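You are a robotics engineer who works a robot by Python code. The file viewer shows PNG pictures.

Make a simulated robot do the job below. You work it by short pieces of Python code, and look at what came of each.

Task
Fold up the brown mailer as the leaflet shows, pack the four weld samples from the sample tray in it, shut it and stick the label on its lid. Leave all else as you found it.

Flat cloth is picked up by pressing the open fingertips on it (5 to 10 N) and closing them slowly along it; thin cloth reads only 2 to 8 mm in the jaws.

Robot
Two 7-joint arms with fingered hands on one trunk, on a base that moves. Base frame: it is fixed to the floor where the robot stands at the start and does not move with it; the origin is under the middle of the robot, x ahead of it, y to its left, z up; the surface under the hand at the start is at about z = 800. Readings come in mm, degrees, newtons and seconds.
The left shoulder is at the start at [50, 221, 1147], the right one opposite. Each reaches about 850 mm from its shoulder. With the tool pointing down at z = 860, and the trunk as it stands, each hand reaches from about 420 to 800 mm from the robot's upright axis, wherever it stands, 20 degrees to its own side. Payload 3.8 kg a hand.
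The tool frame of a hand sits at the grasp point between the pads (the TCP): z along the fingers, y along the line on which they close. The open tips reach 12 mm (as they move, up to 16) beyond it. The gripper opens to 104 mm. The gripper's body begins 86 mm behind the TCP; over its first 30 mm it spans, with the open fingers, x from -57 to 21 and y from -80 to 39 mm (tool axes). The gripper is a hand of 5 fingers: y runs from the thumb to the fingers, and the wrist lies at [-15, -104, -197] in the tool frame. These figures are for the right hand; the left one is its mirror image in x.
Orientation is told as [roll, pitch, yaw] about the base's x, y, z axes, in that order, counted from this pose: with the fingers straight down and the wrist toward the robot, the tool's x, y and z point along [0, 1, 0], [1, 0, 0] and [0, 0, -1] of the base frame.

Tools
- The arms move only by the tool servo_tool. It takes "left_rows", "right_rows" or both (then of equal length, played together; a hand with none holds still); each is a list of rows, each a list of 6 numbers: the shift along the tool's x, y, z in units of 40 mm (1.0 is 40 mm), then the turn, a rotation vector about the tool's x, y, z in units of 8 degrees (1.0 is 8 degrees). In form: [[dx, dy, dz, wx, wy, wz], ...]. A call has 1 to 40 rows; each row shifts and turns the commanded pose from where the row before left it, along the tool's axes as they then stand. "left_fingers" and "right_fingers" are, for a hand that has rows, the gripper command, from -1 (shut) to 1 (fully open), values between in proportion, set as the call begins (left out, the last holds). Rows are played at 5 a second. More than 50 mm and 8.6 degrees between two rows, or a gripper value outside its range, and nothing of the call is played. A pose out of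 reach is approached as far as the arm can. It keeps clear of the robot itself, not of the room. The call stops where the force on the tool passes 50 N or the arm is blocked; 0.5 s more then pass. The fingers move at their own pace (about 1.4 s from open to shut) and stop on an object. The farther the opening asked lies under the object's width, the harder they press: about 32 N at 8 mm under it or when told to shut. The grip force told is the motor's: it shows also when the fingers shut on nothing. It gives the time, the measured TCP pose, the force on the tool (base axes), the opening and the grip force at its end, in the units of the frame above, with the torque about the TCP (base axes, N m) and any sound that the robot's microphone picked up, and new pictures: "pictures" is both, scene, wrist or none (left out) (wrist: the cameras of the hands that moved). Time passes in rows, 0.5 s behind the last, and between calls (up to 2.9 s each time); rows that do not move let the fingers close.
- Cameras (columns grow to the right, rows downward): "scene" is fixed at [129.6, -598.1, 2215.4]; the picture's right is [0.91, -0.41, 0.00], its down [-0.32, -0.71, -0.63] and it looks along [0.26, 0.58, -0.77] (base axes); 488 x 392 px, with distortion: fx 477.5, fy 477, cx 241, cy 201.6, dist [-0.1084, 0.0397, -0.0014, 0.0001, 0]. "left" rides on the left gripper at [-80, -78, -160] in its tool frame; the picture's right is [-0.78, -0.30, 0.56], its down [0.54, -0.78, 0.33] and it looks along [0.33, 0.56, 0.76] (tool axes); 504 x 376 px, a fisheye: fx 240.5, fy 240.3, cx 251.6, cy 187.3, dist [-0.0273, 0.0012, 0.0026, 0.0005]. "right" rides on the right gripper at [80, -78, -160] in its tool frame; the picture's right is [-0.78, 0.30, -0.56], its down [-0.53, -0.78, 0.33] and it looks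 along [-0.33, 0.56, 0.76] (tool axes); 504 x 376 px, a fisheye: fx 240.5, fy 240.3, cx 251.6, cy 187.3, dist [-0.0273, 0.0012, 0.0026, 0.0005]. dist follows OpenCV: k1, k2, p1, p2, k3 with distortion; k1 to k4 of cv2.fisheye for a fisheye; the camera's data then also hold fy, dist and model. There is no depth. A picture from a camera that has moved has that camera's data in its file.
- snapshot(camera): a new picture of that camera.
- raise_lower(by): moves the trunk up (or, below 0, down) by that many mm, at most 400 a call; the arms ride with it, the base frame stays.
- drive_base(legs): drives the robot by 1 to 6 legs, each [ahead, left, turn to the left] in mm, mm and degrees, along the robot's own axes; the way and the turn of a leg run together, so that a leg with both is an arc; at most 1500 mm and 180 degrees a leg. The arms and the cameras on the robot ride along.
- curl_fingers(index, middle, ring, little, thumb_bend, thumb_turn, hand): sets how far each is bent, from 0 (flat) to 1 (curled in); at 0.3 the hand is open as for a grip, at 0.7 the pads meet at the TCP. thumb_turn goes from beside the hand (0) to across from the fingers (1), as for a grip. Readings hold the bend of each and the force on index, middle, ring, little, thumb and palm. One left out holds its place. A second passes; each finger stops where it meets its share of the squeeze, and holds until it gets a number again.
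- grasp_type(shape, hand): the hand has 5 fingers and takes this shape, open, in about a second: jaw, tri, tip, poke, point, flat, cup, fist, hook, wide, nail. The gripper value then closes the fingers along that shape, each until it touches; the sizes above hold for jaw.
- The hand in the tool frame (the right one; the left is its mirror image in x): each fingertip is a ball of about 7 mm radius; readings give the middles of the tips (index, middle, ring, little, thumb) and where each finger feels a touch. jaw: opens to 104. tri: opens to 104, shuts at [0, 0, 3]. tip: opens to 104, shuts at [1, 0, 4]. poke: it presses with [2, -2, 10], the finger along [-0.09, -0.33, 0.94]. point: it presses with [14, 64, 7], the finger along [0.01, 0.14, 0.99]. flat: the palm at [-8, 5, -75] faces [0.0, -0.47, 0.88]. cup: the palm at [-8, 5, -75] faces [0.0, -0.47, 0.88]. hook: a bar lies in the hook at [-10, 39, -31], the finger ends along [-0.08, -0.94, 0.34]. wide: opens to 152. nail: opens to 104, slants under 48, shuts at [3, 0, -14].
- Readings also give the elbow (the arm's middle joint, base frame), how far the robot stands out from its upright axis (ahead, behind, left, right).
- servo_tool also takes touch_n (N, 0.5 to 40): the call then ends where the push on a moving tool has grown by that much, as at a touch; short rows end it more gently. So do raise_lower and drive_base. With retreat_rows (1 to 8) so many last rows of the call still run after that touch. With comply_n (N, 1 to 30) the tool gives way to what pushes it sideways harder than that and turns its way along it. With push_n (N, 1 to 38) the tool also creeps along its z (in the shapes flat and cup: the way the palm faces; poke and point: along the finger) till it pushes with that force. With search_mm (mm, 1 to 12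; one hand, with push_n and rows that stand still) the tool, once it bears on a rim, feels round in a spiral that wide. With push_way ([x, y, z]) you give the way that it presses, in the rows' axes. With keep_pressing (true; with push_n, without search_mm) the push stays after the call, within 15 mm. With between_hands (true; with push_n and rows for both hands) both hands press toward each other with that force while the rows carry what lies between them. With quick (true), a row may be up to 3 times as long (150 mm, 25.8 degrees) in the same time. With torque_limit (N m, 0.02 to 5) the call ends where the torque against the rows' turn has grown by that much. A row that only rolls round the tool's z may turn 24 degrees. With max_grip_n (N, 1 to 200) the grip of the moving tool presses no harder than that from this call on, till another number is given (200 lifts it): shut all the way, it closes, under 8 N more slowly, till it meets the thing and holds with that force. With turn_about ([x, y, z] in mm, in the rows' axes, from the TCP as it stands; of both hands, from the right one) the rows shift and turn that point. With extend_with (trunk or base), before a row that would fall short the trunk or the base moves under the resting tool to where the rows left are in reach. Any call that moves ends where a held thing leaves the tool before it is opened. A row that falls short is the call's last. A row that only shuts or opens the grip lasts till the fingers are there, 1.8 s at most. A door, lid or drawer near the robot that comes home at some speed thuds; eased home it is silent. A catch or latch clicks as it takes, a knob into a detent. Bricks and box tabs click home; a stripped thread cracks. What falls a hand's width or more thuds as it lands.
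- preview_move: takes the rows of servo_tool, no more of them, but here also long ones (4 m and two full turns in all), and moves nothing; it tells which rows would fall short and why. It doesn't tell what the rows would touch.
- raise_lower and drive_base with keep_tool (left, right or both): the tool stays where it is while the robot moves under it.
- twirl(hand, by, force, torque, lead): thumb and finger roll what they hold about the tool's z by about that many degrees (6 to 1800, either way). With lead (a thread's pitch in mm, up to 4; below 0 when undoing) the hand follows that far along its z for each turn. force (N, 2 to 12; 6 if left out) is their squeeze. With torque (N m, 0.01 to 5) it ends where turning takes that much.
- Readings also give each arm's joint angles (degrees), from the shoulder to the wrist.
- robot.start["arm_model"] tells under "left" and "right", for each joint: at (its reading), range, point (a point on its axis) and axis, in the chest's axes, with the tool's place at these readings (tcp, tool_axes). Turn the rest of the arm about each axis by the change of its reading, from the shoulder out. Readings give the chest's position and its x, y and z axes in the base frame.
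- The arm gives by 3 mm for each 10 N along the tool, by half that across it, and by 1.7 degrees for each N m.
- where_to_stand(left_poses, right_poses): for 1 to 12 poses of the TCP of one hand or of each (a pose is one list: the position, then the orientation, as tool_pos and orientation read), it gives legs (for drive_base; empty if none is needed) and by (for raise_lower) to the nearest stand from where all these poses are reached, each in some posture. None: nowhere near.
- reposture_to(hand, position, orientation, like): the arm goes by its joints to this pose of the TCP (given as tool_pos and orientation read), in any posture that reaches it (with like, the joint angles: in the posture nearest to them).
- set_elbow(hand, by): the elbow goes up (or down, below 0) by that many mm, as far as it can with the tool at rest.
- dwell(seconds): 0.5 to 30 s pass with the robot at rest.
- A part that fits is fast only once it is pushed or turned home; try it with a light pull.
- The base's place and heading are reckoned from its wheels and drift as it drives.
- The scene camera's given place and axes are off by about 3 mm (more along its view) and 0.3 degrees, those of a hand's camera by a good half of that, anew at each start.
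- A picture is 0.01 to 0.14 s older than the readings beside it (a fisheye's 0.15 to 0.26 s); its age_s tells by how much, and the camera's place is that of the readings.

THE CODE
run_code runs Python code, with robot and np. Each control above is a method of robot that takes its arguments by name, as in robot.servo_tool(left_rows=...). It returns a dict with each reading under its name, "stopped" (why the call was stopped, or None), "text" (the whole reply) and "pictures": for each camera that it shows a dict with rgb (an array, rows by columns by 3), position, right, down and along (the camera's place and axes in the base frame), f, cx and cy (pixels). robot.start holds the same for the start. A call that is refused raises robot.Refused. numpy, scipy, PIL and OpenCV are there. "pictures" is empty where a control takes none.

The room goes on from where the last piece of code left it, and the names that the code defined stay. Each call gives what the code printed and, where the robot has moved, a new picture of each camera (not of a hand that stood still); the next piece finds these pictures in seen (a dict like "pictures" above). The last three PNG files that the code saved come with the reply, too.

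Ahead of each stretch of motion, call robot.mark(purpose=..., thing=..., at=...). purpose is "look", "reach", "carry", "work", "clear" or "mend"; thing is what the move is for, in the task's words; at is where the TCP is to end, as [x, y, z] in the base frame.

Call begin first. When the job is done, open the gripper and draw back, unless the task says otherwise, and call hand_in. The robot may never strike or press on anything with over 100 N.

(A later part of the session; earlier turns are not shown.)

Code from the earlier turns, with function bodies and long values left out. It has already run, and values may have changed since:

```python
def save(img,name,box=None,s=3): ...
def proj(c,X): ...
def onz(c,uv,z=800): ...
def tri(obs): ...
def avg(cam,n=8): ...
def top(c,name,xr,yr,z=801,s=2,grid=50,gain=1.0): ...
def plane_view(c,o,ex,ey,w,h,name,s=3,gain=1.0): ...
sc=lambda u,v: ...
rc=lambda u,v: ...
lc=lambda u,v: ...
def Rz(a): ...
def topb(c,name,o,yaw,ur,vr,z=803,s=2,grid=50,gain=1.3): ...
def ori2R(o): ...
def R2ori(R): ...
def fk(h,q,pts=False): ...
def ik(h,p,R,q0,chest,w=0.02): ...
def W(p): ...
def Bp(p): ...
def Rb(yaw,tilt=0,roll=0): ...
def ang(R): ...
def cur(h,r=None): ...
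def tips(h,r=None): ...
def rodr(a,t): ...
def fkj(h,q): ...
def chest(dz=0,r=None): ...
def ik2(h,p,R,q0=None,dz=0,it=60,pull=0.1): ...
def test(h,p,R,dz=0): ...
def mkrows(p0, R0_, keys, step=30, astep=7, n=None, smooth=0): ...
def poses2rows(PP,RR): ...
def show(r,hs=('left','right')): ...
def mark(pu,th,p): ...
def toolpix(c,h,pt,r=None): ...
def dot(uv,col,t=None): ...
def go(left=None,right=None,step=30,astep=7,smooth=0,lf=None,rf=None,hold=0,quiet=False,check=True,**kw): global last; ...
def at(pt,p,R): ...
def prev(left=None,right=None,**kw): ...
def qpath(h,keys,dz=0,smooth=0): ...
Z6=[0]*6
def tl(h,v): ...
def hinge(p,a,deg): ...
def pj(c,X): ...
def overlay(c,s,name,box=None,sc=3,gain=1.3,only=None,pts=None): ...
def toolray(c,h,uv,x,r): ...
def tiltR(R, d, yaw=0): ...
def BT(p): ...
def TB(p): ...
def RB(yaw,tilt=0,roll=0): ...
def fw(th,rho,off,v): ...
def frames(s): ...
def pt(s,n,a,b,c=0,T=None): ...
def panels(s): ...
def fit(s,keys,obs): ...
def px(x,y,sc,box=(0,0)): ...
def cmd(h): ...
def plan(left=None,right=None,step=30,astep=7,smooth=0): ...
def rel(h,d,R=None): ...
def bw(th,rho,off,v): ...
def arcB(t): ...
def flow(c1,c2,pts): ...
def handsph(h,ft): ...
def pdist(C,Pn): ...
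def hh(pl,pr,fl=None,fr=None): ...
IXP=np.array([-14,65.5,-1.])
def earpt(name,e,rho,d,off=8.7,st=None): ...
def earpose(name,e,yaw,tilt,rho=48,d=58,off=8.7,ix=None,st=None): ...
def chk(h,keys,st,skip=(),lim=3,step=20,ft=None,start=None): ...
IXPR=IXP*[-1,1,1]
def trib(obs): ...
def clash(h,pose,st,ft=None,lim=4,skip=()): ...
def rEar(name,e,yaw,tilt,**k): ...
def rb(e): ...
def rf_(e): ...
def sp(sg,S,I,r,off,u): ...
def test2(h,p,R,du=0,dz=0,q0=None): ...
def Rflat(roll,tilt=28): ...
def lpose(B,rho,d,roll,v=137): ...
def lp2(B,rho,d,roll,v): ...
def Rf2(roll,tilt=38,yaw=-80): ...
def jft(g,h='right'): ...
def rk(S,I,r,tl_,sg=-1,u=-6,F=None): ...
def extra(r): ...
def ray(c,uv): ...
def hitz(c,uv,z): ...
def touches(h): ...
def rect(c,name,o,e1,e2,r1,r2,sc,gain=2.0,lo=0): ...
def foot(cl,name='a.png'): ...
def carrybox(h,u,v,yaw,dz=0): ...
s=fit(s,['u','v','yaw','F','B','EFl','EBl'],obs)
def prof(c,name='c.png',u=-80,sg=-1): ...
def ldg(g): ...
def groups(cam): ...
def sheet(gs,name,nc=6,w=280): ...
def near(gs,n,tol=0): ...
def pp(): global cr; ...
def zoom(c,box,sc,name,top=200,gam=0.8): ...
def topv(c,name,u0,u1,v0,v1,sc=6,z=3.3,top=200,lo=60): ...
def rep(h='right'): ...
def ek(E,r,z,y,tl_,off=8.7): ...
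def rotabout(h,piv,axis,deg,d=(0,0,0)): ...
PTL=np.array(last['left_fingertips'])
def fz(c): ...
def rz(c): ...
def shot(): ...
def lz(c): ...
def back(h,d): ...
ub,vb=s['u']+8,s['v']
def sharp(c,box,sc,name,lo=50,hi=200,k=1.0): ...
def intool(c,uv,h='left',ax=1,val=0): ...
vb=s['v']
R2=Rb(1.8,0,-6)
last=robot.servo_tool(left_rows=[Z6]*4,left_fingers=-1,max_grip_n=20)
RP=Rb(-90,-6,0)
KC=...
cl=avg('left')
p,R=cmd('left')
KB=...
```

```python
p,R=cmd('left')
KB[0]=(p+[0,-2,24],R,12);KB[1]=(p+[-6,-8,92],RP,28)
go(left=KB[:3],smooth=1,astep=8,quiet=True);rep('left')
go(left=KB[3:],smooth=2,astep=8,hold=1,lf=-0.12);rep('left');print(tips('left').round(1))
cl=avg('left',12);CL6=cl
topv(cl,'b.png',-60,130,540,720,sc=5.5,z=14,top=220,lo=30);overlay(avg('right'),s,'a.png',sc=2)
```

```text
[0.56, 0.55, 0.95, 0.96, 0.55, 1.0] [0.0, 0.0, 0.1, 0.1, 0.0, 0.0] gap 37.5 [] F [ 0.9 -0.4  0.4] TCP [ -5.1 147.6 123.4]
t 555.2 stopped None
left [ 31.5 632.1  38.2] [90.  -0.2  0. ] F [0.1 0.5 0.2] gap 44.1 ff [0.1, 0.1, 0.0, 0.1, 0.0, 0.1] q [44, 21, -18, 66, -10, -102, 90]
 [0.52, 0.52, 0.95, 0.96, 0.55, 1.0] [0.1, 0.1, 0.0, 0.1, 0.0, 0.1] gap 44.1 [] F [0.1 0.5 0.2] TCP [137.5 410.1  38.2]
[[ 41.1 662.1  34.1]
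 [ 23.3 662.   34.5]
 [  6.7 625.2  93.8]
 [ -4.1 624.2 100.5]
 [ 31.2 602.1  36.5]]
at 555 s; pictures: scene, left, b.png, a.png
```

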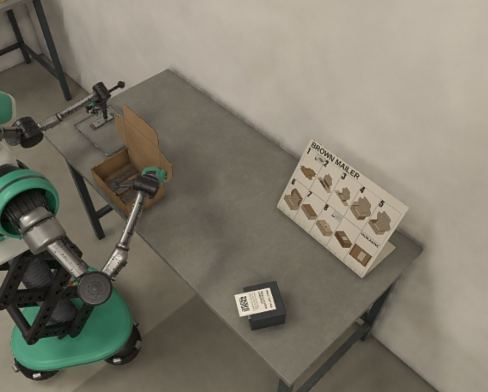

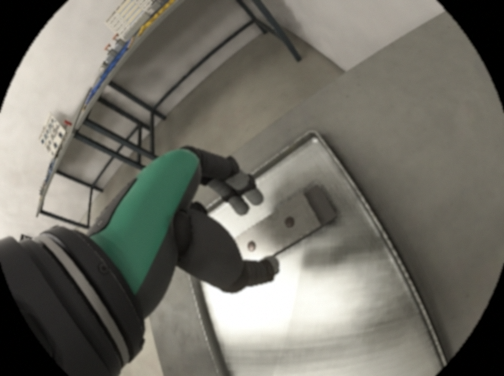

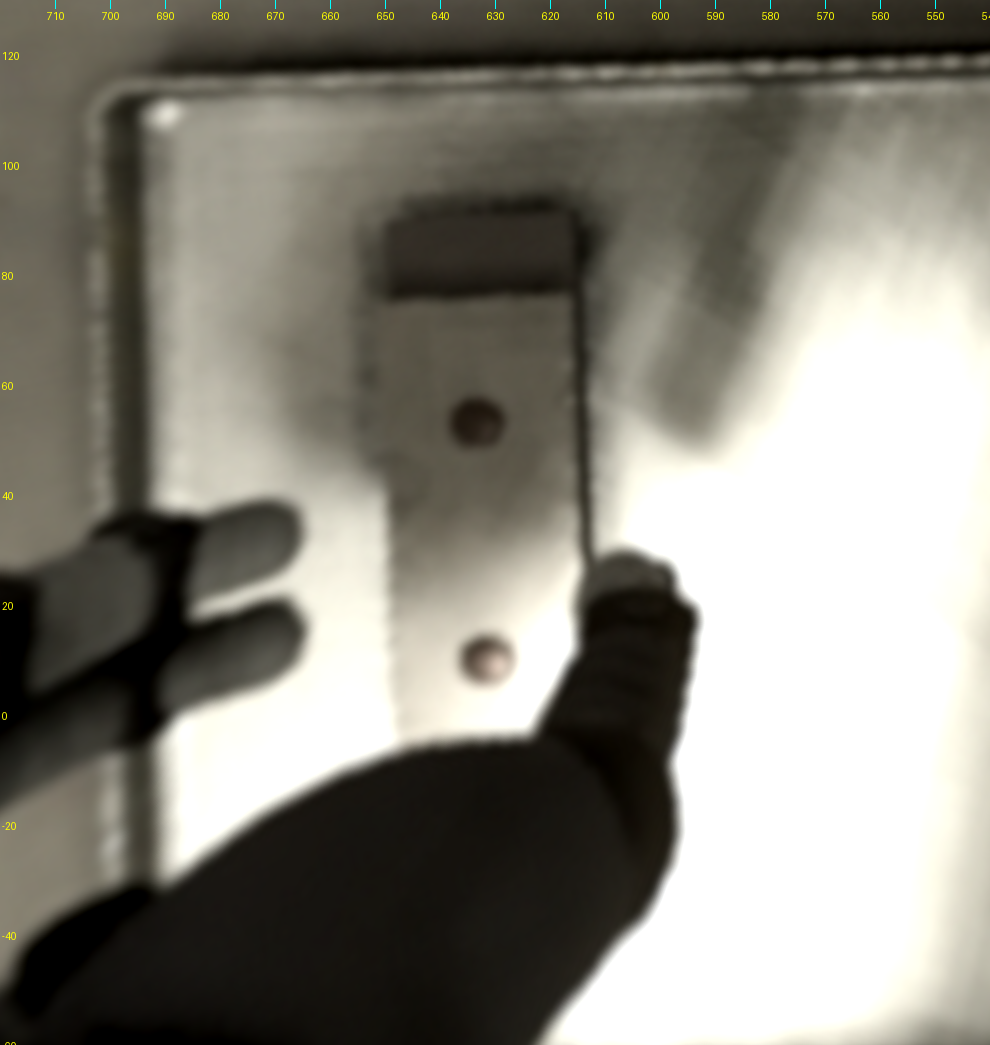

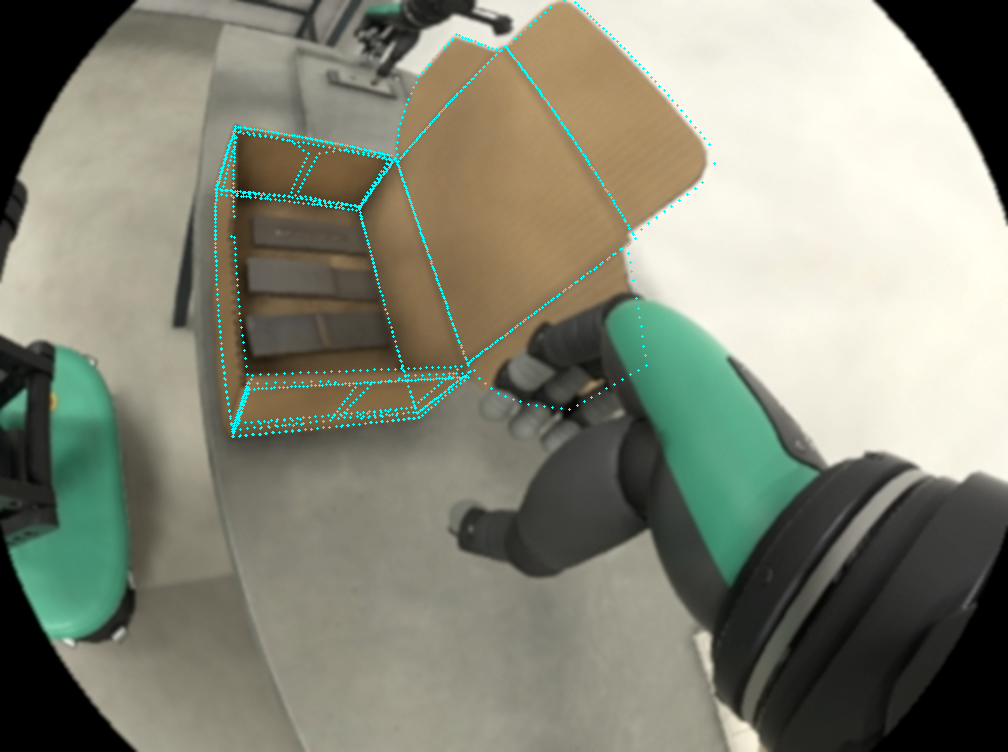

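```python
p,R=cmd('left');pr,_=cur('left');print(p,pr)
tg=np.array([32.3,632.3,0])+(p-pr)*[.5,.5,0];R2=Rb(92.3,-0.4)
go(left=[(tg+[0,0,23],R2,8),(tg+[0,0,12],R2,3)],touch_n=5,quiet=True);rep('left')
last=robot.servo_tool(left_rows=[Z6]*3,push_n=6);rep('left');print(tips('left')[[0,1,4]].round(1))
last=robot.servo_tool(left_rows=[Z6]*4,left_fingers=-1,max_grip_n=20);rep('left');print(last['left_touch'],tips('left')[[0,1,4]].round(1))
mark('carry','weld sample (spot welds)',(s['u']+2,vb+8,28))
p,R=cmd('left')
go(left=[(p+[0,0,17],R,5)],hold=2,quiet=True);rep('left');print(last['left_touch'],last['left_fingertips'],last['left_wrist_torque'])
cl=avg('left',12);zoom(cl,(200,160,350,310),6,'a.png',top=220)
```

```text
[ 32.69106062 630.84811429  38.11046453] [ 31.51125267 632.06354186  38.2       ]
["stopped in row 6 (left hand): the force on the tool changed by as much as was asked; the commanded pose now lies on the row's line, as far along as the tool got"] [0.52, 0.53, 0.95, 0.96, 0.52, 1.0] [0.3, 0.5, 0.0, 0.0, 0.0, 0.0] gap 46.2 [[149.4, 440.9, 3.9], [124.3, 437.4, 3.9]] F [ 1.1  0.8 -0.1] TCP [138.4 409.3  16. ]
 [0.52, 0.52, 0.95, 0.96, 0.52, 1.0] [4.2, 1.9, 0.0, 0.0, 0.0, 0.1] gap 44.6 [[149.9, 441.8, 4.8], [124.8, 438.0, 3.6]] F [-0.  -0.7  4. ] TCP [138.3 409.6  16.3]
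[[ 39.9 661.1  12.4]
 [ 23.4 661.1  12.6]
 [ 33.7 600.5  13.4]]
 [0.59, 0.59, 1.0, 1.0, 0.58, 1.0] [13.1, 9.4, 0.1, 0.1, 20.9, 0.0] gap 29.6 [[147.3, 429.0, 10.1], [130.1, 426.9, 11.8], [139.5, 390.8, 11.8]] F [-0.4  1.   6.4] TCP [138.7 409.8  15.8]
[[-9.4, 18.9, 5.7], [7.9, 17.5, 3.9], None, None, [0.0, -19.0, 4.0]] [[ 40.8 654.4  12.4]
 [ 24.2 653.3  11.3]
 [ 33.7 609.   12.5]]
 [0.63, 0.63, 1.0, 1.0, 0.62, 1.0] [6.9, 8.0, 0.0, 0.1, 17.4, 0.0] gap 20.6 [[146.1, 422.2, 24.8], [128.5, 422.2, 26.2], [131.6, 388.2, 19.2]] F [-0.3 -0.  -2.5] TCP [137.5 410.4  29.9]
[[-9.0, 11.5, 5.2], [8.6, 12.2, 3.6], None, None, [6.8, -21.9, 10.7]] [[-8.8, 15.7, 3.4], [9.4, 17.8, 3.0], [25.7, -4.7, -65.3], [37.1, -5.9, -71.5], [2.2, -20.8, 2.7]] [0.04, 0.0, -0.01]
at 561 s; pictures: scene, left, a.png
```

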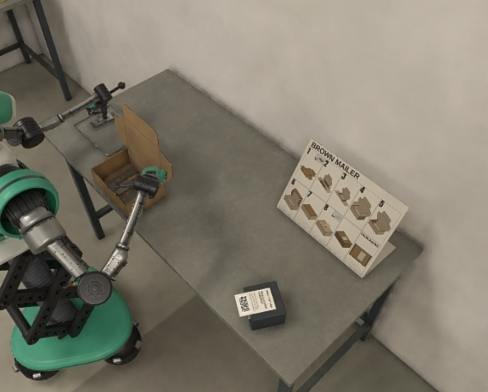

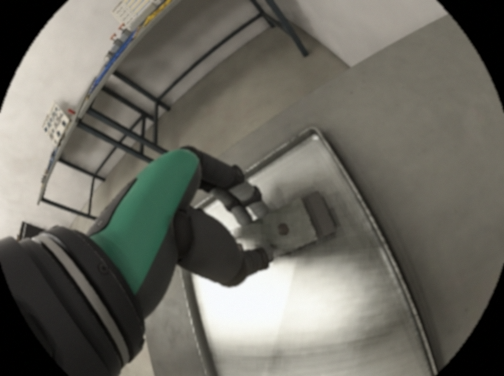

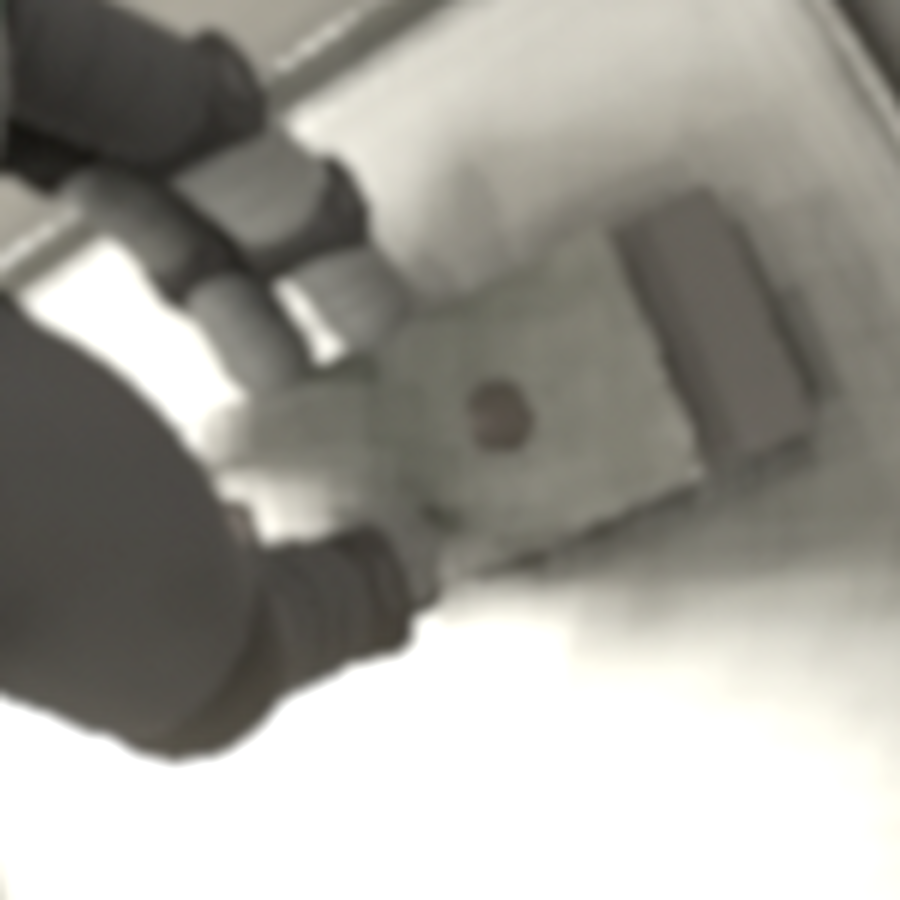

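```python
p,R=cmd('left');print(p)
mark('mend','weld sample (spot welds)',(p[0]+35,p[1]+1,26))
R2=Rb(92.3,-0.4,-6)
go(left=[(p+[3,0,8],R,5),(p+[35,1.4,8],Rb(92.3,-0.4,-3),9)],quiet=True,smooth=1);rep('left');print(last['left_touch'])
if last['stopped'] is None:
    p,R=cmd('left');go(left=[(p+[0,0,-14],R2,2.5)],touch_n=3.5);rep('left');print(last['left_touch'])
cl=avg('left',12);zoom(cl,(200,130,380,310),5,'a.png',top=220)
```

```text
[ 33.05405649 632.6514647   28.95221653]
 [0.63, 0.63, 1.0, 1.0, 0.61, 1.0] [7.9, 7.5, 0.0, 0.2, 17.8, 0.0] gap 20.8 [[182.7, 424.0, 31.8], [164.0, 424.7, 31.8], [168.7, 390.0, 24.9]] F [ 0.1  1.  -2.6] TCP [173.  412.   36.4]
[[-9.9, 11.7, 4.9], [8.7, 13.1, 4.0], None, None, [5.7, -21.6, 11.6]]
t 564.7 stopped stopped in row 6 (left hand): the force on the tool changed by as much as was asked; the commanded pose now lies on the row's line, as far along as the tool got
left [ 67.4 634.   26.8] [92.2 -0.3 -5.4] F [ 0.   0.3 -1.2] gap 21.5 ff [8.6, 7.0, 0.0, 0.0, 18.5, 0.0] q [49, 18, -18, 55, -12, -94, 95]
["stopped in row 6 (left hand): the force on the tool changed by as much as was asked; the commanded pose now lies on the row's line, as far along as the tool got"] [0.62, 0.62, 1.0, 1.0, 0.6, 1.0] [8.6, 7.0, 0.0, 0.0, 18.5, 0.0] gap 21.5 [[181.2, 426.0, 23.2], [164.6, 424.5, 22.0], [171.0, 389.8, 15.7]] F [ 0.   0.3 -1.2] TCP [173.4 412.   26.8]
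[[-8.0, 13.8, 4.3], [8.7, 12.9, 3.9], None, None, [4.3, -22.0, 10.9]]
at 565 s; pictures: scene, left, a.png
```

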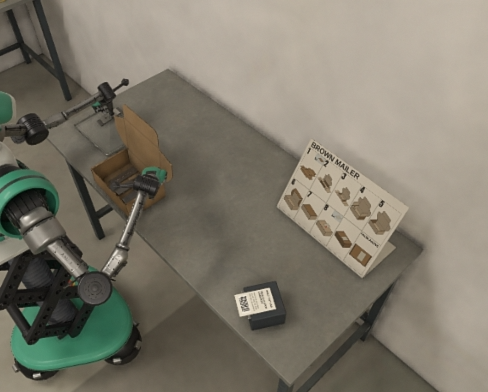

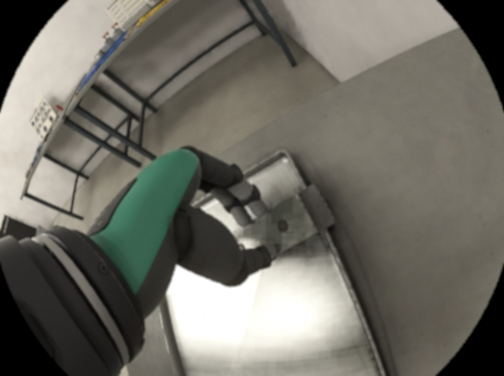

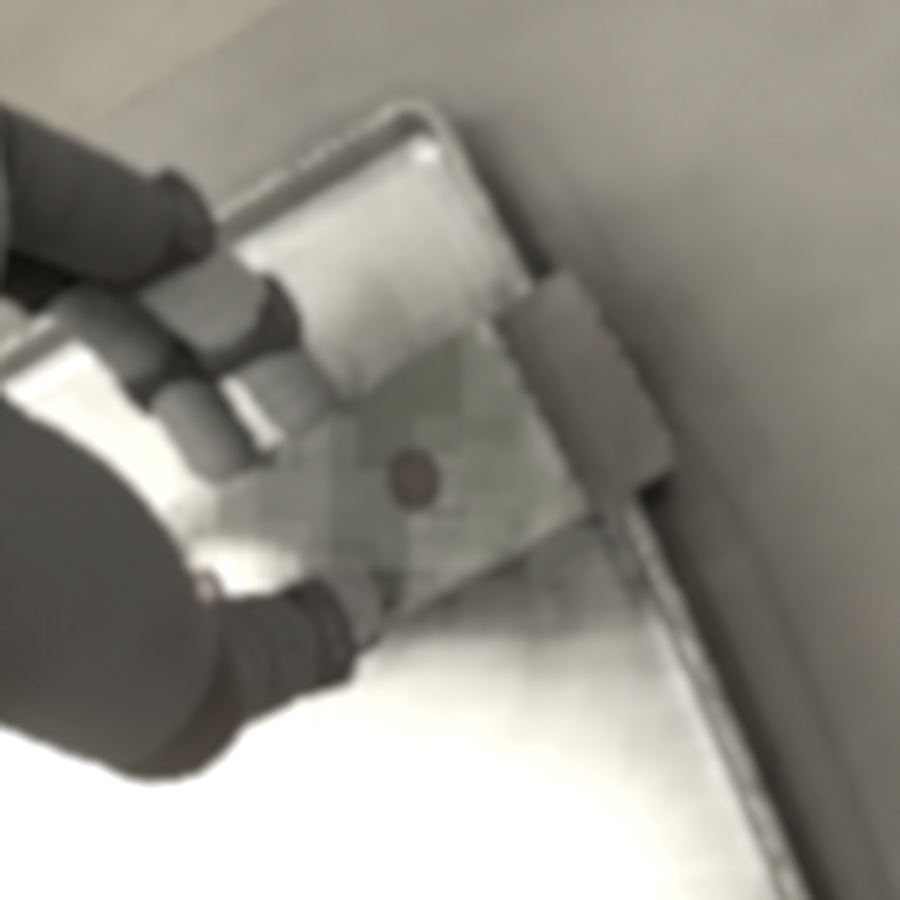

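```python
p,R=cmd('left')
last=robot.servo_tool(left_rows=[Z6]*3,left_fingers=-0.14);rep('left')
cl=avg('left',8);topv(cl,'b.png',-10,150,560,720,sc=6,z=17,top=220,lo=30);print(tips('left')[[0,1,4]].round(1),cmd('left')[0])
```

```text
[0.53, 0.53, 0.95, 0.96, 0.51, 1.0] [0.0, 0.0, 0.0, 0.1, 0.1, 0.0] gap 45.3 [] F [-0.1 -0.1 -0.3] TCP [173.3 411.8  27.3]
[[ 76.  663.   23.3]
 [ 58.3 662.9  22.7]
 [ 69.1 604.1  25.6]] [ 67.55124986 632.83356193  27.3100375 ]
at 567 s; pictures: scene, left, b.png
```

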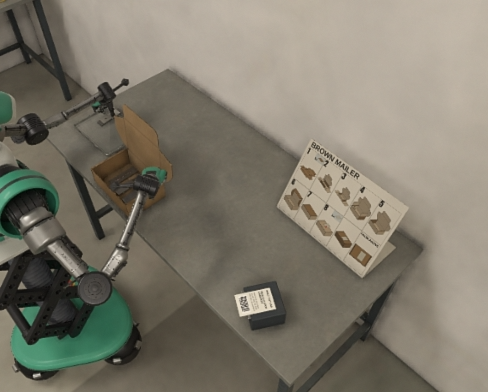

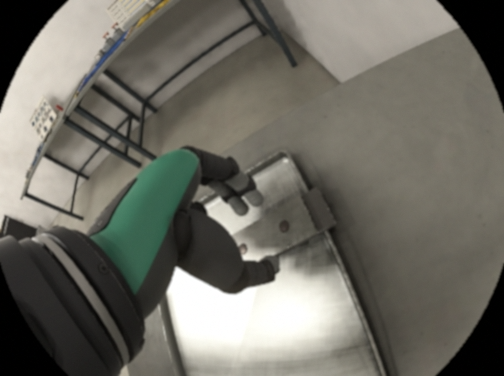

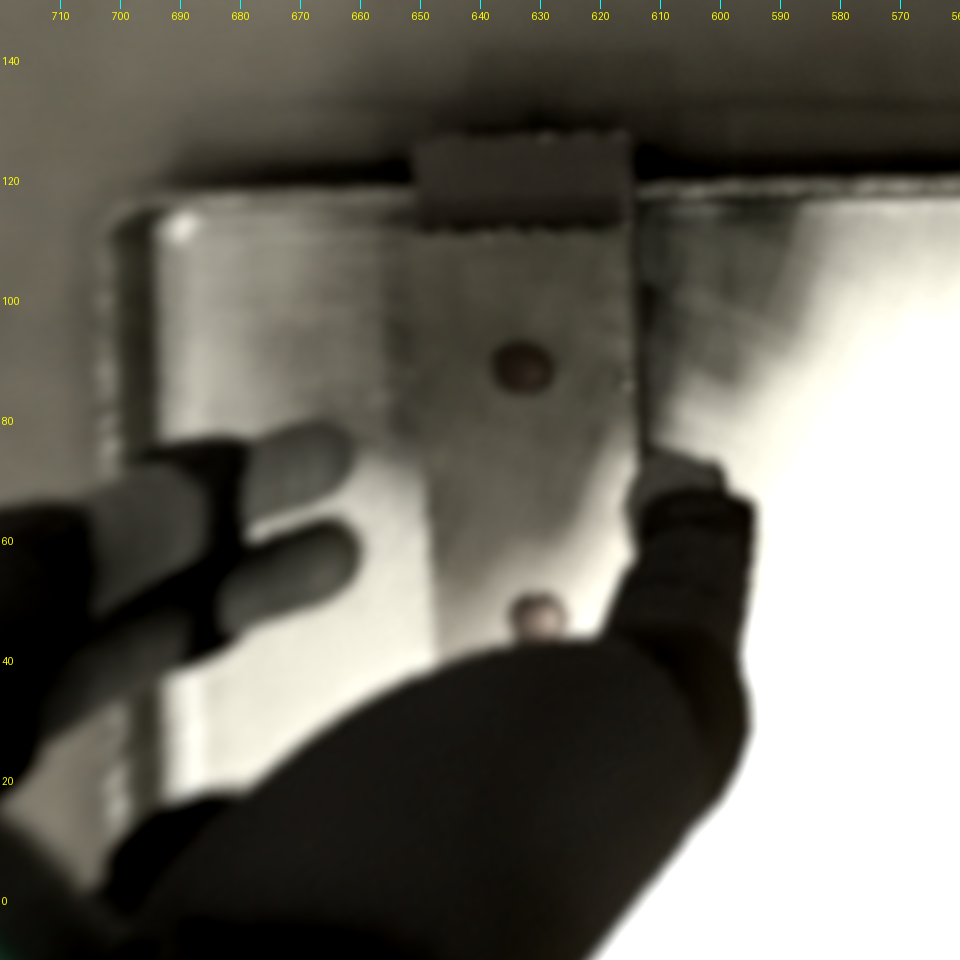

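```python
p,R=cmd('left')
R2=Rb(92.5,0,-5.5)
go(left=[(p+[0.3,-2,-10.3],R2,3.5)],quiet=True);rep('left');print(tips('left')[[0,1,4]].round(1))
last=robot.servo_tool(left_rows=[Z6]*4,left_fingers=-1,max_grip_n=20);rep('left');print(last['left_touch'])
mark('carry','weld sample (spot welds)',(s['u']+2,vb+8,28))
p,R=cmd('left')
go(left=[(p+[-2,0,16],R,5)],hold=1,quiet=True);rep('left');print(last['left_touch'],last['left_fingertips'],last['left_wrist_torque'])
cl=avg('left',12);zoom(cl,(200,160,350,310),6,'a.png',top=220)
FTC=np.array(last['left_fingertips'],float);FTO=FTC.copy();FTO[:2,1]+=6;FTO[4,1]-=5
for u in (-15,-10,-5,0,5,10): print(u,[clash('left',(np.array([s['u']+u,vb+8,z]),Rb(0)),s,ft=FTO,lim=10,skip=('base',)) for z in (27,50)])
```

```text
[0.53, 0.53, 0.95, 0.96, 0.51, 1.0] [0.0, 0.0, 0.0, 0.1, 0.1, 0.0] gap 45.3 [] F [ 0.1  1.5 -0.5] TCP [173.8 407.7  17. ]
[[ 76.2 659.1  13.2]
 [ 58.5 658.8  12.5]
 [ 69.8 600.1  15.1]]
 [0.6, 0.6, 0.99, 1.0, 0.56, 1.0] [8.1, 9.8, 0.0, 0.0, 17.4, 0.0] gap 29.8 [[181.0, 424.0, 13.7], [165.5, 422.8, 13.2], [174.4, 387.5, 14.0]] F [0.4 0.1 0.2] TCP [173.6 407.8  17.1]
[[-7.8, 15.8, 4.3], [7.7, 15.4, 3.2], None, None, [0.4, -20.3, 3.0]]
 [0.6, 0.6, 1.0, 1.0, 0.56, 1.0] [7.9, 9.4, 0.0, 0.0, 17.4, 0.0] gap 29.7 [[178.4, 425.3, 29.2], [162.9, 423.3, 27.5], [172.1, 389.1, 29.6]] F [ 0.6  0.3 -2.9] TCP [171.1 408.7  32.2]
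[[-7.8, 16.2, 3.8], [7.9, 14.9, 3.9], None, None, [0.2, -19.7, 2.6]] [[-7.8, 19.8, 3.9], [8.0, 20.5, 3.9], [25.3, -4.6, -65.9], [37.6, -6.1, -70.4], [-0.3, -24.5, 2.9]] [-0.02, 0.04, 0.01]
-15 [['F/tp 9'], ['F/t2 10']]
-10 [[], []]
-5 [[], []]
0 [[], []]
5 [[], []]
10 [['B/m1 9'], ['B/m1 10', 'L/m1 10']]
at 571 s; pictures: scene, left, a.png
```

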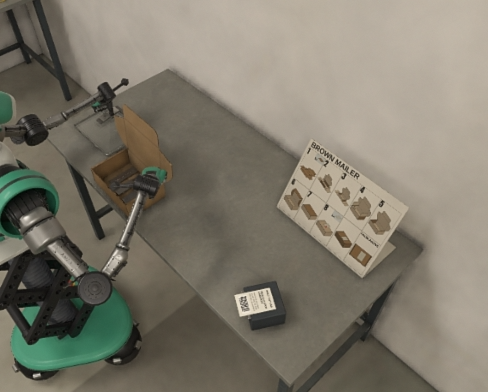

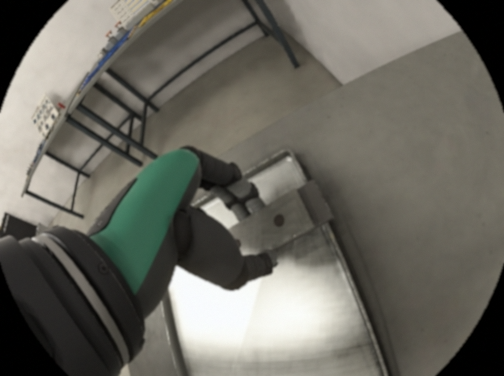

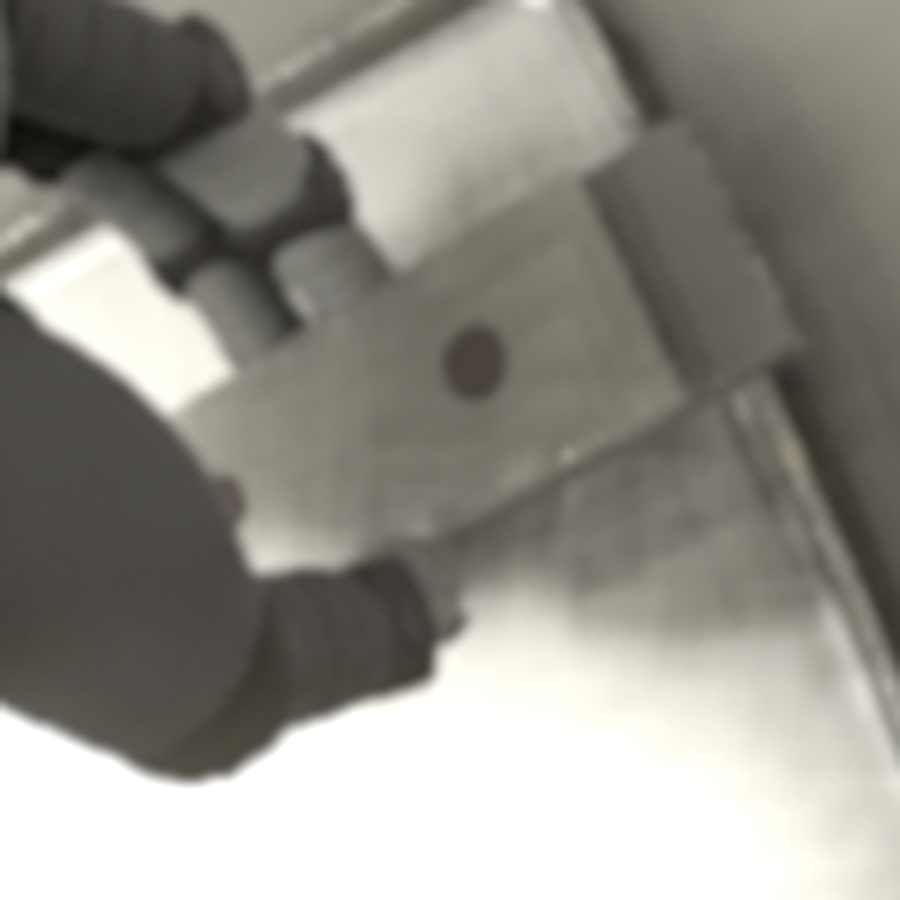

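```python
p,R=cmd('left')
RP=Rb(0)
KC=[(p+[-16,-4,16],Rb(88,0,-5),12),(np.array([-30,580,85.]),Rb(58,0,-3),20),(np.array([-105,490,118.]),Rb(22,0,-1),22),(np.array([-120,400,124.]),Rb(3),24),(np.array([-118,310,124.]),RP,26),(np.array([s['u']-2,vb+12,106.]),RP,24),(np.array([s['u']+3,vb+8,42.]),RP,20)]
chk('left',KC+[(np.array([s['u']+3,vb+8,26.]),RP)],s,lim=12)
go(left=KC,smooth=2,astep=5.5);rep('left');print(last['left_touch'])
if last['stopped'] is None:
    p,R=cmd('left');go(left=[(p+[0,0,-22],R,3.5)],touch_n=4);rep('left');print(last['left_touch'])
cl=avg('left');zoom(cl,(150,100,400,350),4,'a.png',top=170)
```

```text
[171. 409.  32.] [92.8  0.1 -5.8] ['tray/mt -1']
   [163. 407.  41.] [90.3  0.1 -5.4] ['tray/mt 7']
   [154. 404.  50.] [87.4  0.  -5. ] ['tray/mt 16']
   [ 3.  8. 26.] [ 0. -0.  0.] ['base/it 12']
  nearest to other hand ('cam', 'i1', 101)
t 576.8 stopped None
left [-104.3  229.    43.8] [-0.1 -0.1 -0.4] F [ 0.2 -0.7 -3.1] gap 28.0 ff [7.6, 10.4, 0.1, 0.0, 17.9, 0.1] q [28, 14, -52, 110, -2, -91, 54]
 [0.6, 0.6, 1.0, 1.0, 0.56, 1.0] [7.6, 10.4, 0.1, 0.0, 17.9, 0.1] gap 28.0 [[17.6, -1.5, 41.2], [17.3, 15.6, 40.0], [-18.5, 7.6, 41.1]] F [ 0.2 -0.7 -3.1] TCP [ 1.7  7.  43.8]
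[[-8.5, 15.9, 2.6], [8.6, 15.6, 3.7], None, None, [0.6, -20.2, 2.7]]
t 579.0 stopped stopped in row 7 (left hand): the force on the tool changed by as much as was asked; the commanded pose now lies on the row's line, as far along as the tool got
left [-104.2  227.9   23.3] [-0.1 -0.1 -0.4] F [-0.3  0.9 -1.9] gap 28.5 ff [8.2, 11.3, 0.0, 0.0, 19.1, 0.0] q [27, 14, -53, 108, -3, -88, 55]
["stopped in row 7 (left hand): the force on the tool changed by as much as was asked; the commanded pose now lies on the row's line, as far along as the tool got"] [0.6, 0.6, 1.0, 1.0, 0.56, 1.0] [8.2, 11.3, 0.0, 0.0, 19.1, 0.0] gap 28.5 [[18.0, -3.2, 20.1], [18.0, 15.5, 19.0], [-17.9, 5.7, 19.7]] F [-0.3  0.9 -1.9] TCP [ 1.8  5.9 23.3]
[[-9.1, 16.2, 3.2], [9.6, 16.2, 4.2], None, None, [-0.3, -19.7, 3.6]]
at 579 s; pictures: scene, left, a.png
```

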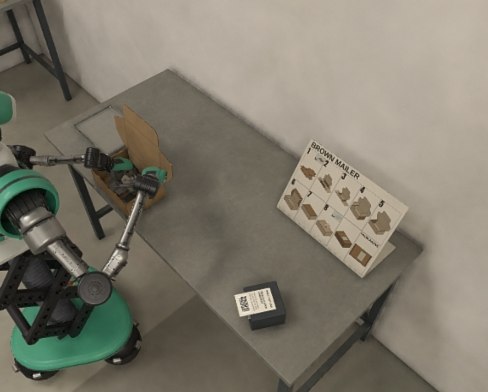

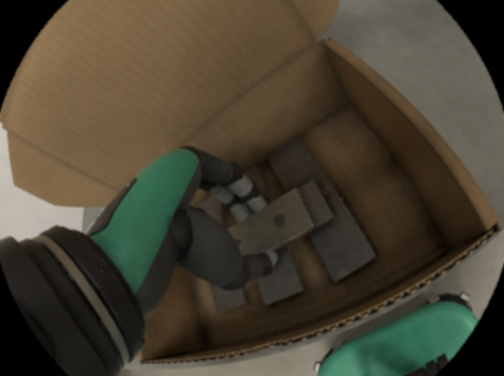

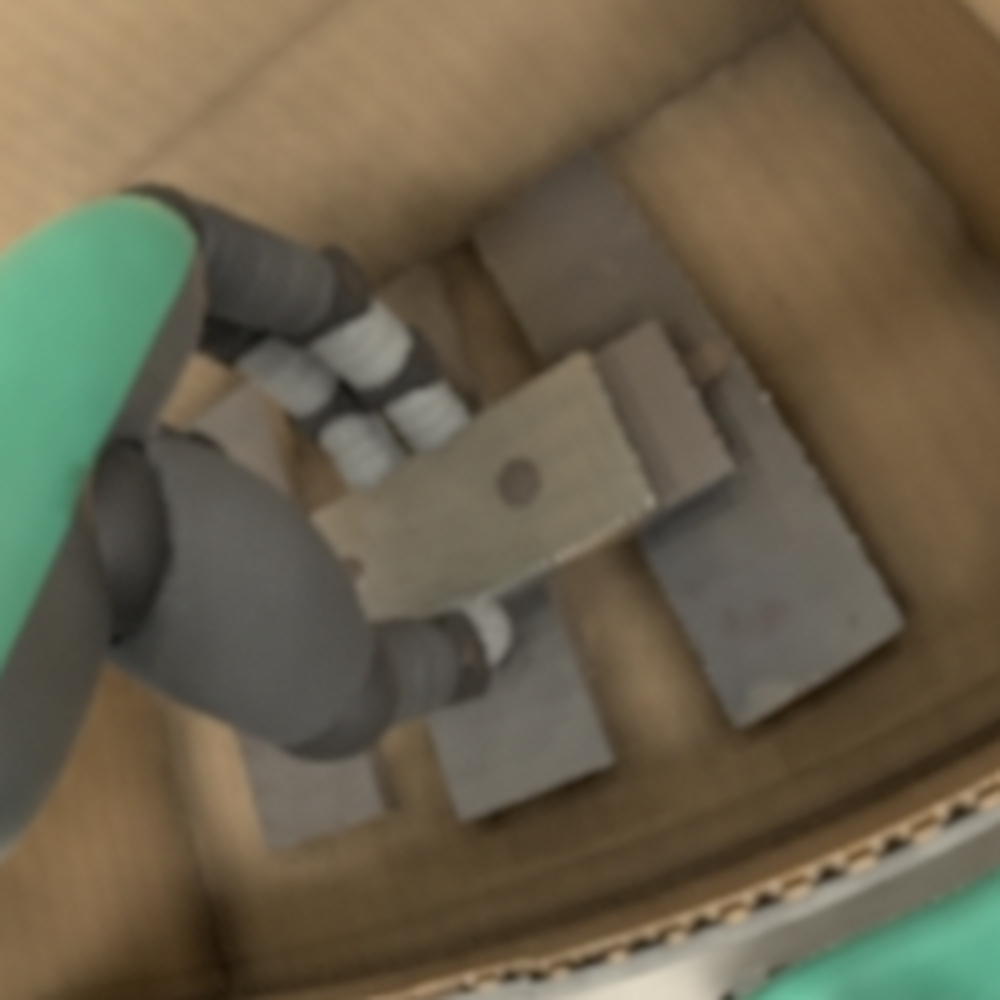

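```python
print(IXP,IXPR,PTL)
def lidpt(l,b,c,st=None): return pt(st or s,'L',159+l,b,c)
GO=0.45   # gap 75
def flapkey(h,x,y,l,g=GO,roll=80,yaw=0,st=None):
    sg=1 if h=='left' else -1
    R=Rb(sg*yaw,-6,-sg*roll)
    return at(jft(g,h)[4],lidpt(l,sg*(114+x),y,st),R)
SW=[(54,-30,80),(52,0,80),(46,28,82),(30,48,86),(8,56,90),(-14,55,93),(-32,49,95),(-42,44,95)]
def flapangle(h,pose,ft,st,a0=0):
    N,C,r=handsph(h,ft);C=pose[0]+C@pose[1].T;k='D'+h[0]
    for a in np.arange(a0,181,2):
        d=pdist(C,panels(dict(st,**{k:a}))[k])-r
        if d.min()>1.6: return a
    return None
for h in ('right','left'):
    a=0
    for x,y,l in SW:
        k=flapkey(h,x,y,l);a=flapangle(h,k,jft(GO,h),s,a)
        print(h,(x,y),np.round(k[0]),'flap',a,clash(h,k,dict(s,**{'D'+h[0]:a}),ft=jft(GO,h),lim=6))
    test2(h,*flapkey(h,*SW[0]),dz=0);test2(h,*flapkey(h,*SW[-1]),dz=0)
```

```text
[-14.   65.5  -1. ] [14.  65.5 -1. ] [[-14.2  64.6  -0.4]
 [ 10.6  -6.8 -54.9]
 [ 25.1  -9.6 -60.3]
 [ 38.1 -10.7 -60.8]
 [-18.5  34.1 -26.7]]
right (54, -30) [ 63.  52. 152.] flap 0 []
right (52, 0) [ 33.  54. 155.] flap 22 ['Dr/t2 3']
right (46, 28) [  5.  60. 160.] flap 44 ['Dr/tt 3']
right (30, 48) [-14.  76. 166.] flap 70 ['Dr/tt 3']
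right (8, 56) [-22.  98. 171.] flap 94 ['Dr/tt 3']
right (-14, 55) [-20. 120. 173.] flap 116 ['Dr/tt 2']
right (-32, 49) [-14. 138. 175.] flap 134 ['Dr/tt 2']
right (-42, 44) [ -9. 148. 174.] flap 144 ['Dr/tt 2']
right [ 63.  52. 152.] [ 0. -6. 80.] du 0 dz 0 err 0 [ 36.   3.  25.  68.  67. -80.   9.] elbow [-339.  -11.  167.] wrist [ -39. -145.  182.] d548
right [ -9. 148. 174.] [ 0. -6. 80.] du 0 dz 0 err 0 [ 17.   1.  10.  98.  68. -71.  24.] elbow [-424.   12.  122.] wrist [-111.  -49.  205.] d453
left (54, -30) [ 63. 392. 152.] flap 0 []
left (52, 0) [ 33. 390. 155.] flap 22 ['Dl/t2 3']
left (46, 28) [  5. 384. 160.] flap 44 ['Dl/tt 3']
left (30, 48) [-14. 368. 166.] flap 70 ['Dl/tt 3']
left (8, 56) [-22. 346. 171.] flap 94 ['Dl/tt 3']
left (-14, 55) [-20. 324. 173.] flap 116 ['Dl/tt 2']
left (-32, 49) [-14. 306. 175.] flap 134 ['Dl/tt 2']
left (-42, 44) [ -9. 296. 174.] flap 144 ['Dl/tt 2']
left [ 63. 392. 152.] [  0.  -6. -80.] du 0 dz 0 err 0 [ 32.   3.  19.  73.  69. -74.  12.] elbow [-351.  488.  155.] wrist [-39. 589. 182.] d533
left [ -9. 296. 174.] [  0.  -6. -80.] du 0 dz 0 err 0 [ 15.   1.   5. 100.  66. -65.  28.] elbow [-429.  470.  120.] wrist [-111.  493.  205.] d445
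at 579 s; pictures: none, as the robot has not moved
```

```python
p,R=cmd('left')
mark('clear','weld sample (spot welds)',(p[0],p[1],115))
go(left=[(p+[0,0,1],R,0.5)],lf=-0.25,quiet=True);rep('left')
p,R=cmd('left')
kl=flapkey('left',92,-30,80);kr=flapkey('right',92,-30,80)
KL=[(p+[0,0,25],R,12),(p+[-6,6,95],R,28),(np.array([-116,340,135.]),Rb(0,0,-22)),(np.array([-105,450,150.]),Rb(0,-3,-55)),(np.array([-20,465,152.]),Rb(0,-6,-78)),(kl[0]+[-8,15,0],kl[1]),kl]
KR=[(np.array([-110,0,185.]),Rb(38,6,15),15),(np.array([-30,-15,165.]),Rb(10,-3,62),15),(kr[0]+[-8,-15,0],kr[1],15),kr]
chk('left',KL,s,lim=8);chk('right',KR,s,lim=8,ft=jft(GO,'right'))
prev(left=KL,right=KR,smooth=2)
```

```text
[0.55, 0.55, 0.97, 0.99, 0.55, 1.0] [0.0, 0.0, 0.0, 0.0, 0.2, 0.0] gap 39.3 [] F [-0.6 -0.1 -0.3] TCP [ 3.8  6.2 26.3]
  nearest to other hand ('cam', 'i1', 101)
  nearest to other hand ('cam', 'i2', 101)
20 rows: every row is in reach
at 581 s; pictures: scene, left
```

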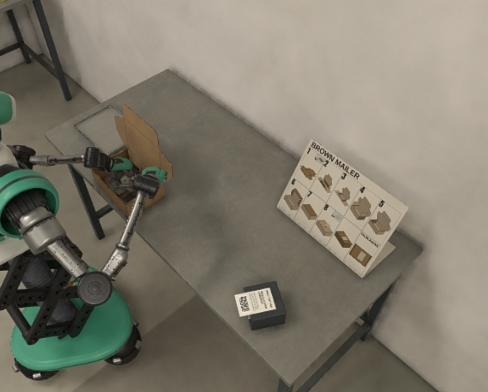

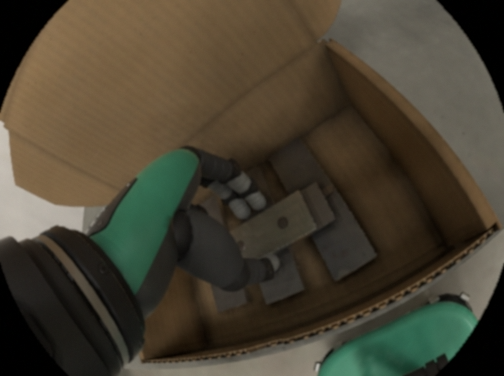

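```python
mark('reach','mailer dust flaps',kl[0])
go(left=KL,right=KR,smooth=2,rf=GO,max_grip_n=9)
last=robot.grasp_type(shape='jaw',hand='left');rep('left');rep('right');print(last['right_fingertips'])
cl=avg('left');cr=avg('right');cs=avg('scene')
overlay(cl,s,'a.png',sc=2);overlay(cr,s,'b.png',sc=2);overlay(cs,s,'c.png',box=(50,80,250,280),sc=5)
```

```text
t 585.8 stopped None
left [ 61.9 431.1 150.1] [  0.   -5.9 -79.6] F [0.4 1.2 0.6] gap 38.8 ff [0.1, 0.0, 0.0, 0.0, 0.0, 0.1] q [31, 19, 4, 70, 89, -66, 12]
right [ 62.6  13.3 150.9] [-0.2 -6.1 80.1] F [-1.1 -0.7  1.1] gap 75.2 ff [0.1, 0.0, 0.0, 0.1, 0.0, 0.0] q [34, 29, -6, 63, 104, -63, 8]
 [0.3, 0.31, 0.33, 0.4, 0.3, 0.97] [0.1, 0.0, 0.0, 0.1, 0.0, 0.0] gap 103.1 [] F [ 0.6 -0.3 -0.2] TCP [168.  209.1 150. ]
 [0.41, 0.41, 0.41, 0.41, 0.42, 0.99] [0.1, 0.0, 0.0, 0.0, 0.1, 0.0] gap 75.2 [] F [ 0.9 -0.3 -0.3] TCP [ 168.7 -208.6  150.8]
[[5.6, 44.4, 4.3], [-10.8, 44.9, 4.1], [-28.2, 45.0, 1.4], [-42.4, 47.4, -13.7], [0.1, -46.3, 2.8]]
at 587 s; pictures: scene, right, left, a.png, b.png, c.png
```

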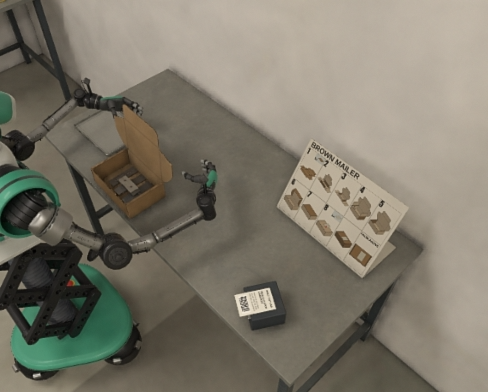

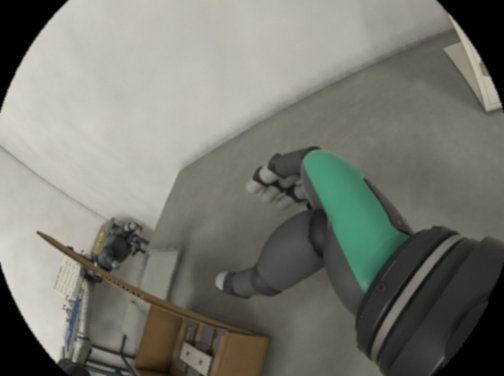

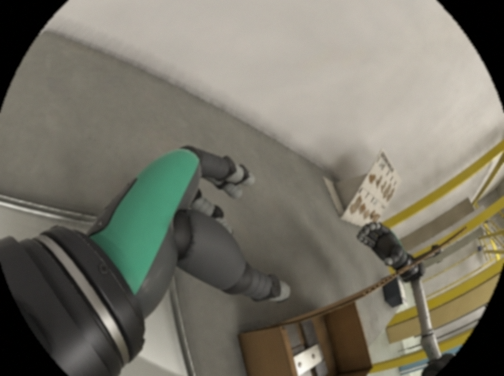

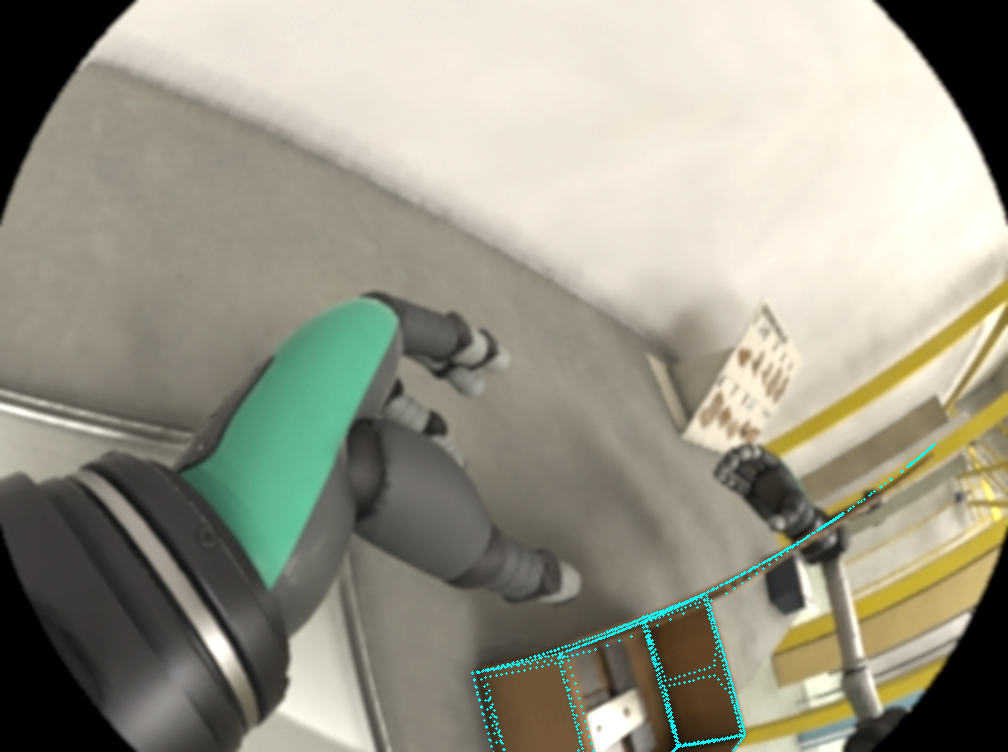

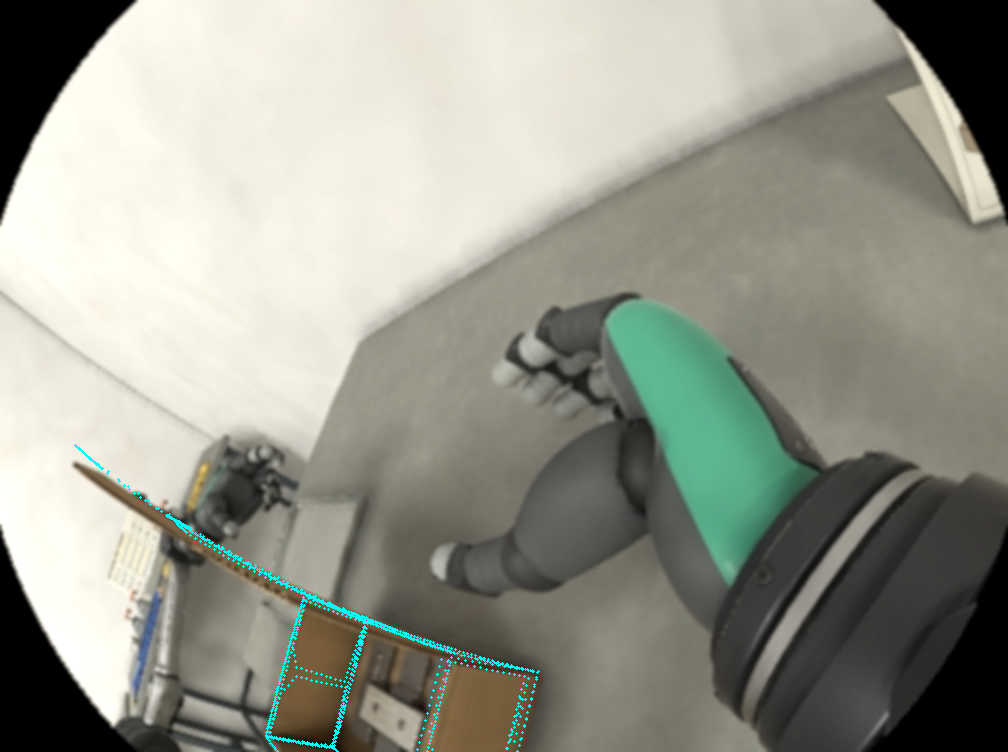

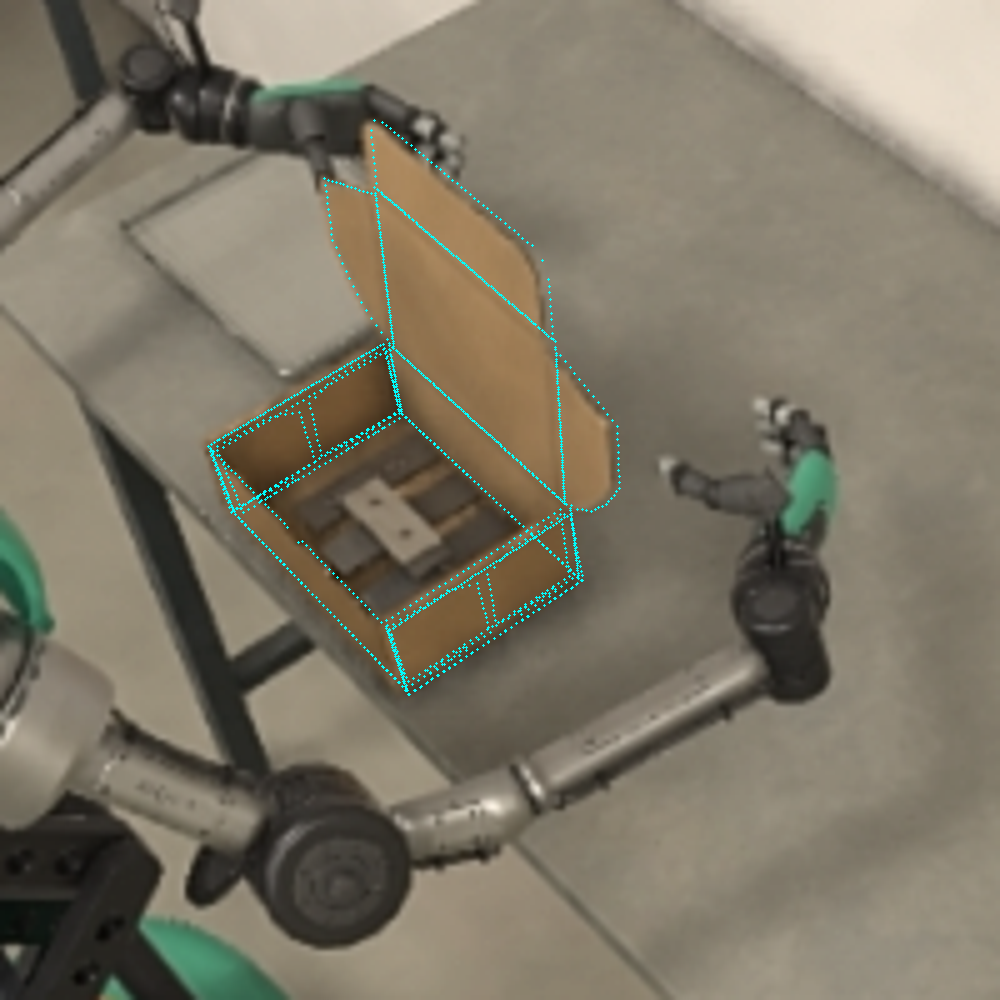

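```python
s['L']=-1.5
K=[flapkey('right',*q) for q in SW]
mark('work','mailer right dust flap',K[-1][0])
go(right=[K[0]+(18,)]+[k+(13,) for k in K[1:5]],smooth=1);rep('right')
cr=avg('right');cs=avg('scene');cl=avg('left')
st=dict(s,Dr=94);overlay(cr,st,'b.png',sc=2);overlay(cs,st,'c.png',box=(50,80,250,280),sc=5);overlay(cl,st,'a.png',box=(200,176,504,376),sc=3)
```

```text
t 589.4 stopped None
right [-23.8  98.1 169.6] [ 0.3 -6.1 80. ] F [ 4.1 -0.7 -0.5] gap 77.2 ff [0.0, 0.0, 0.0, 0.0, 3.4, 0.1] q [13, 32, -6, 98, 98, -50, 25]
 [0.41, 0.41, 0.41, 0.41, 0.4, 0.99] [0.0, 0.0, 0.0, 0.0, 3.4, 0.1] gap 77.2 [[29.7, -122.4, 169.5]] F [ 4.1 -0.7 -0.5] TCP [  82.2 -123.9  169.6]
at 589 s; pictures: scene, right, b.png, c.png, a.png
```

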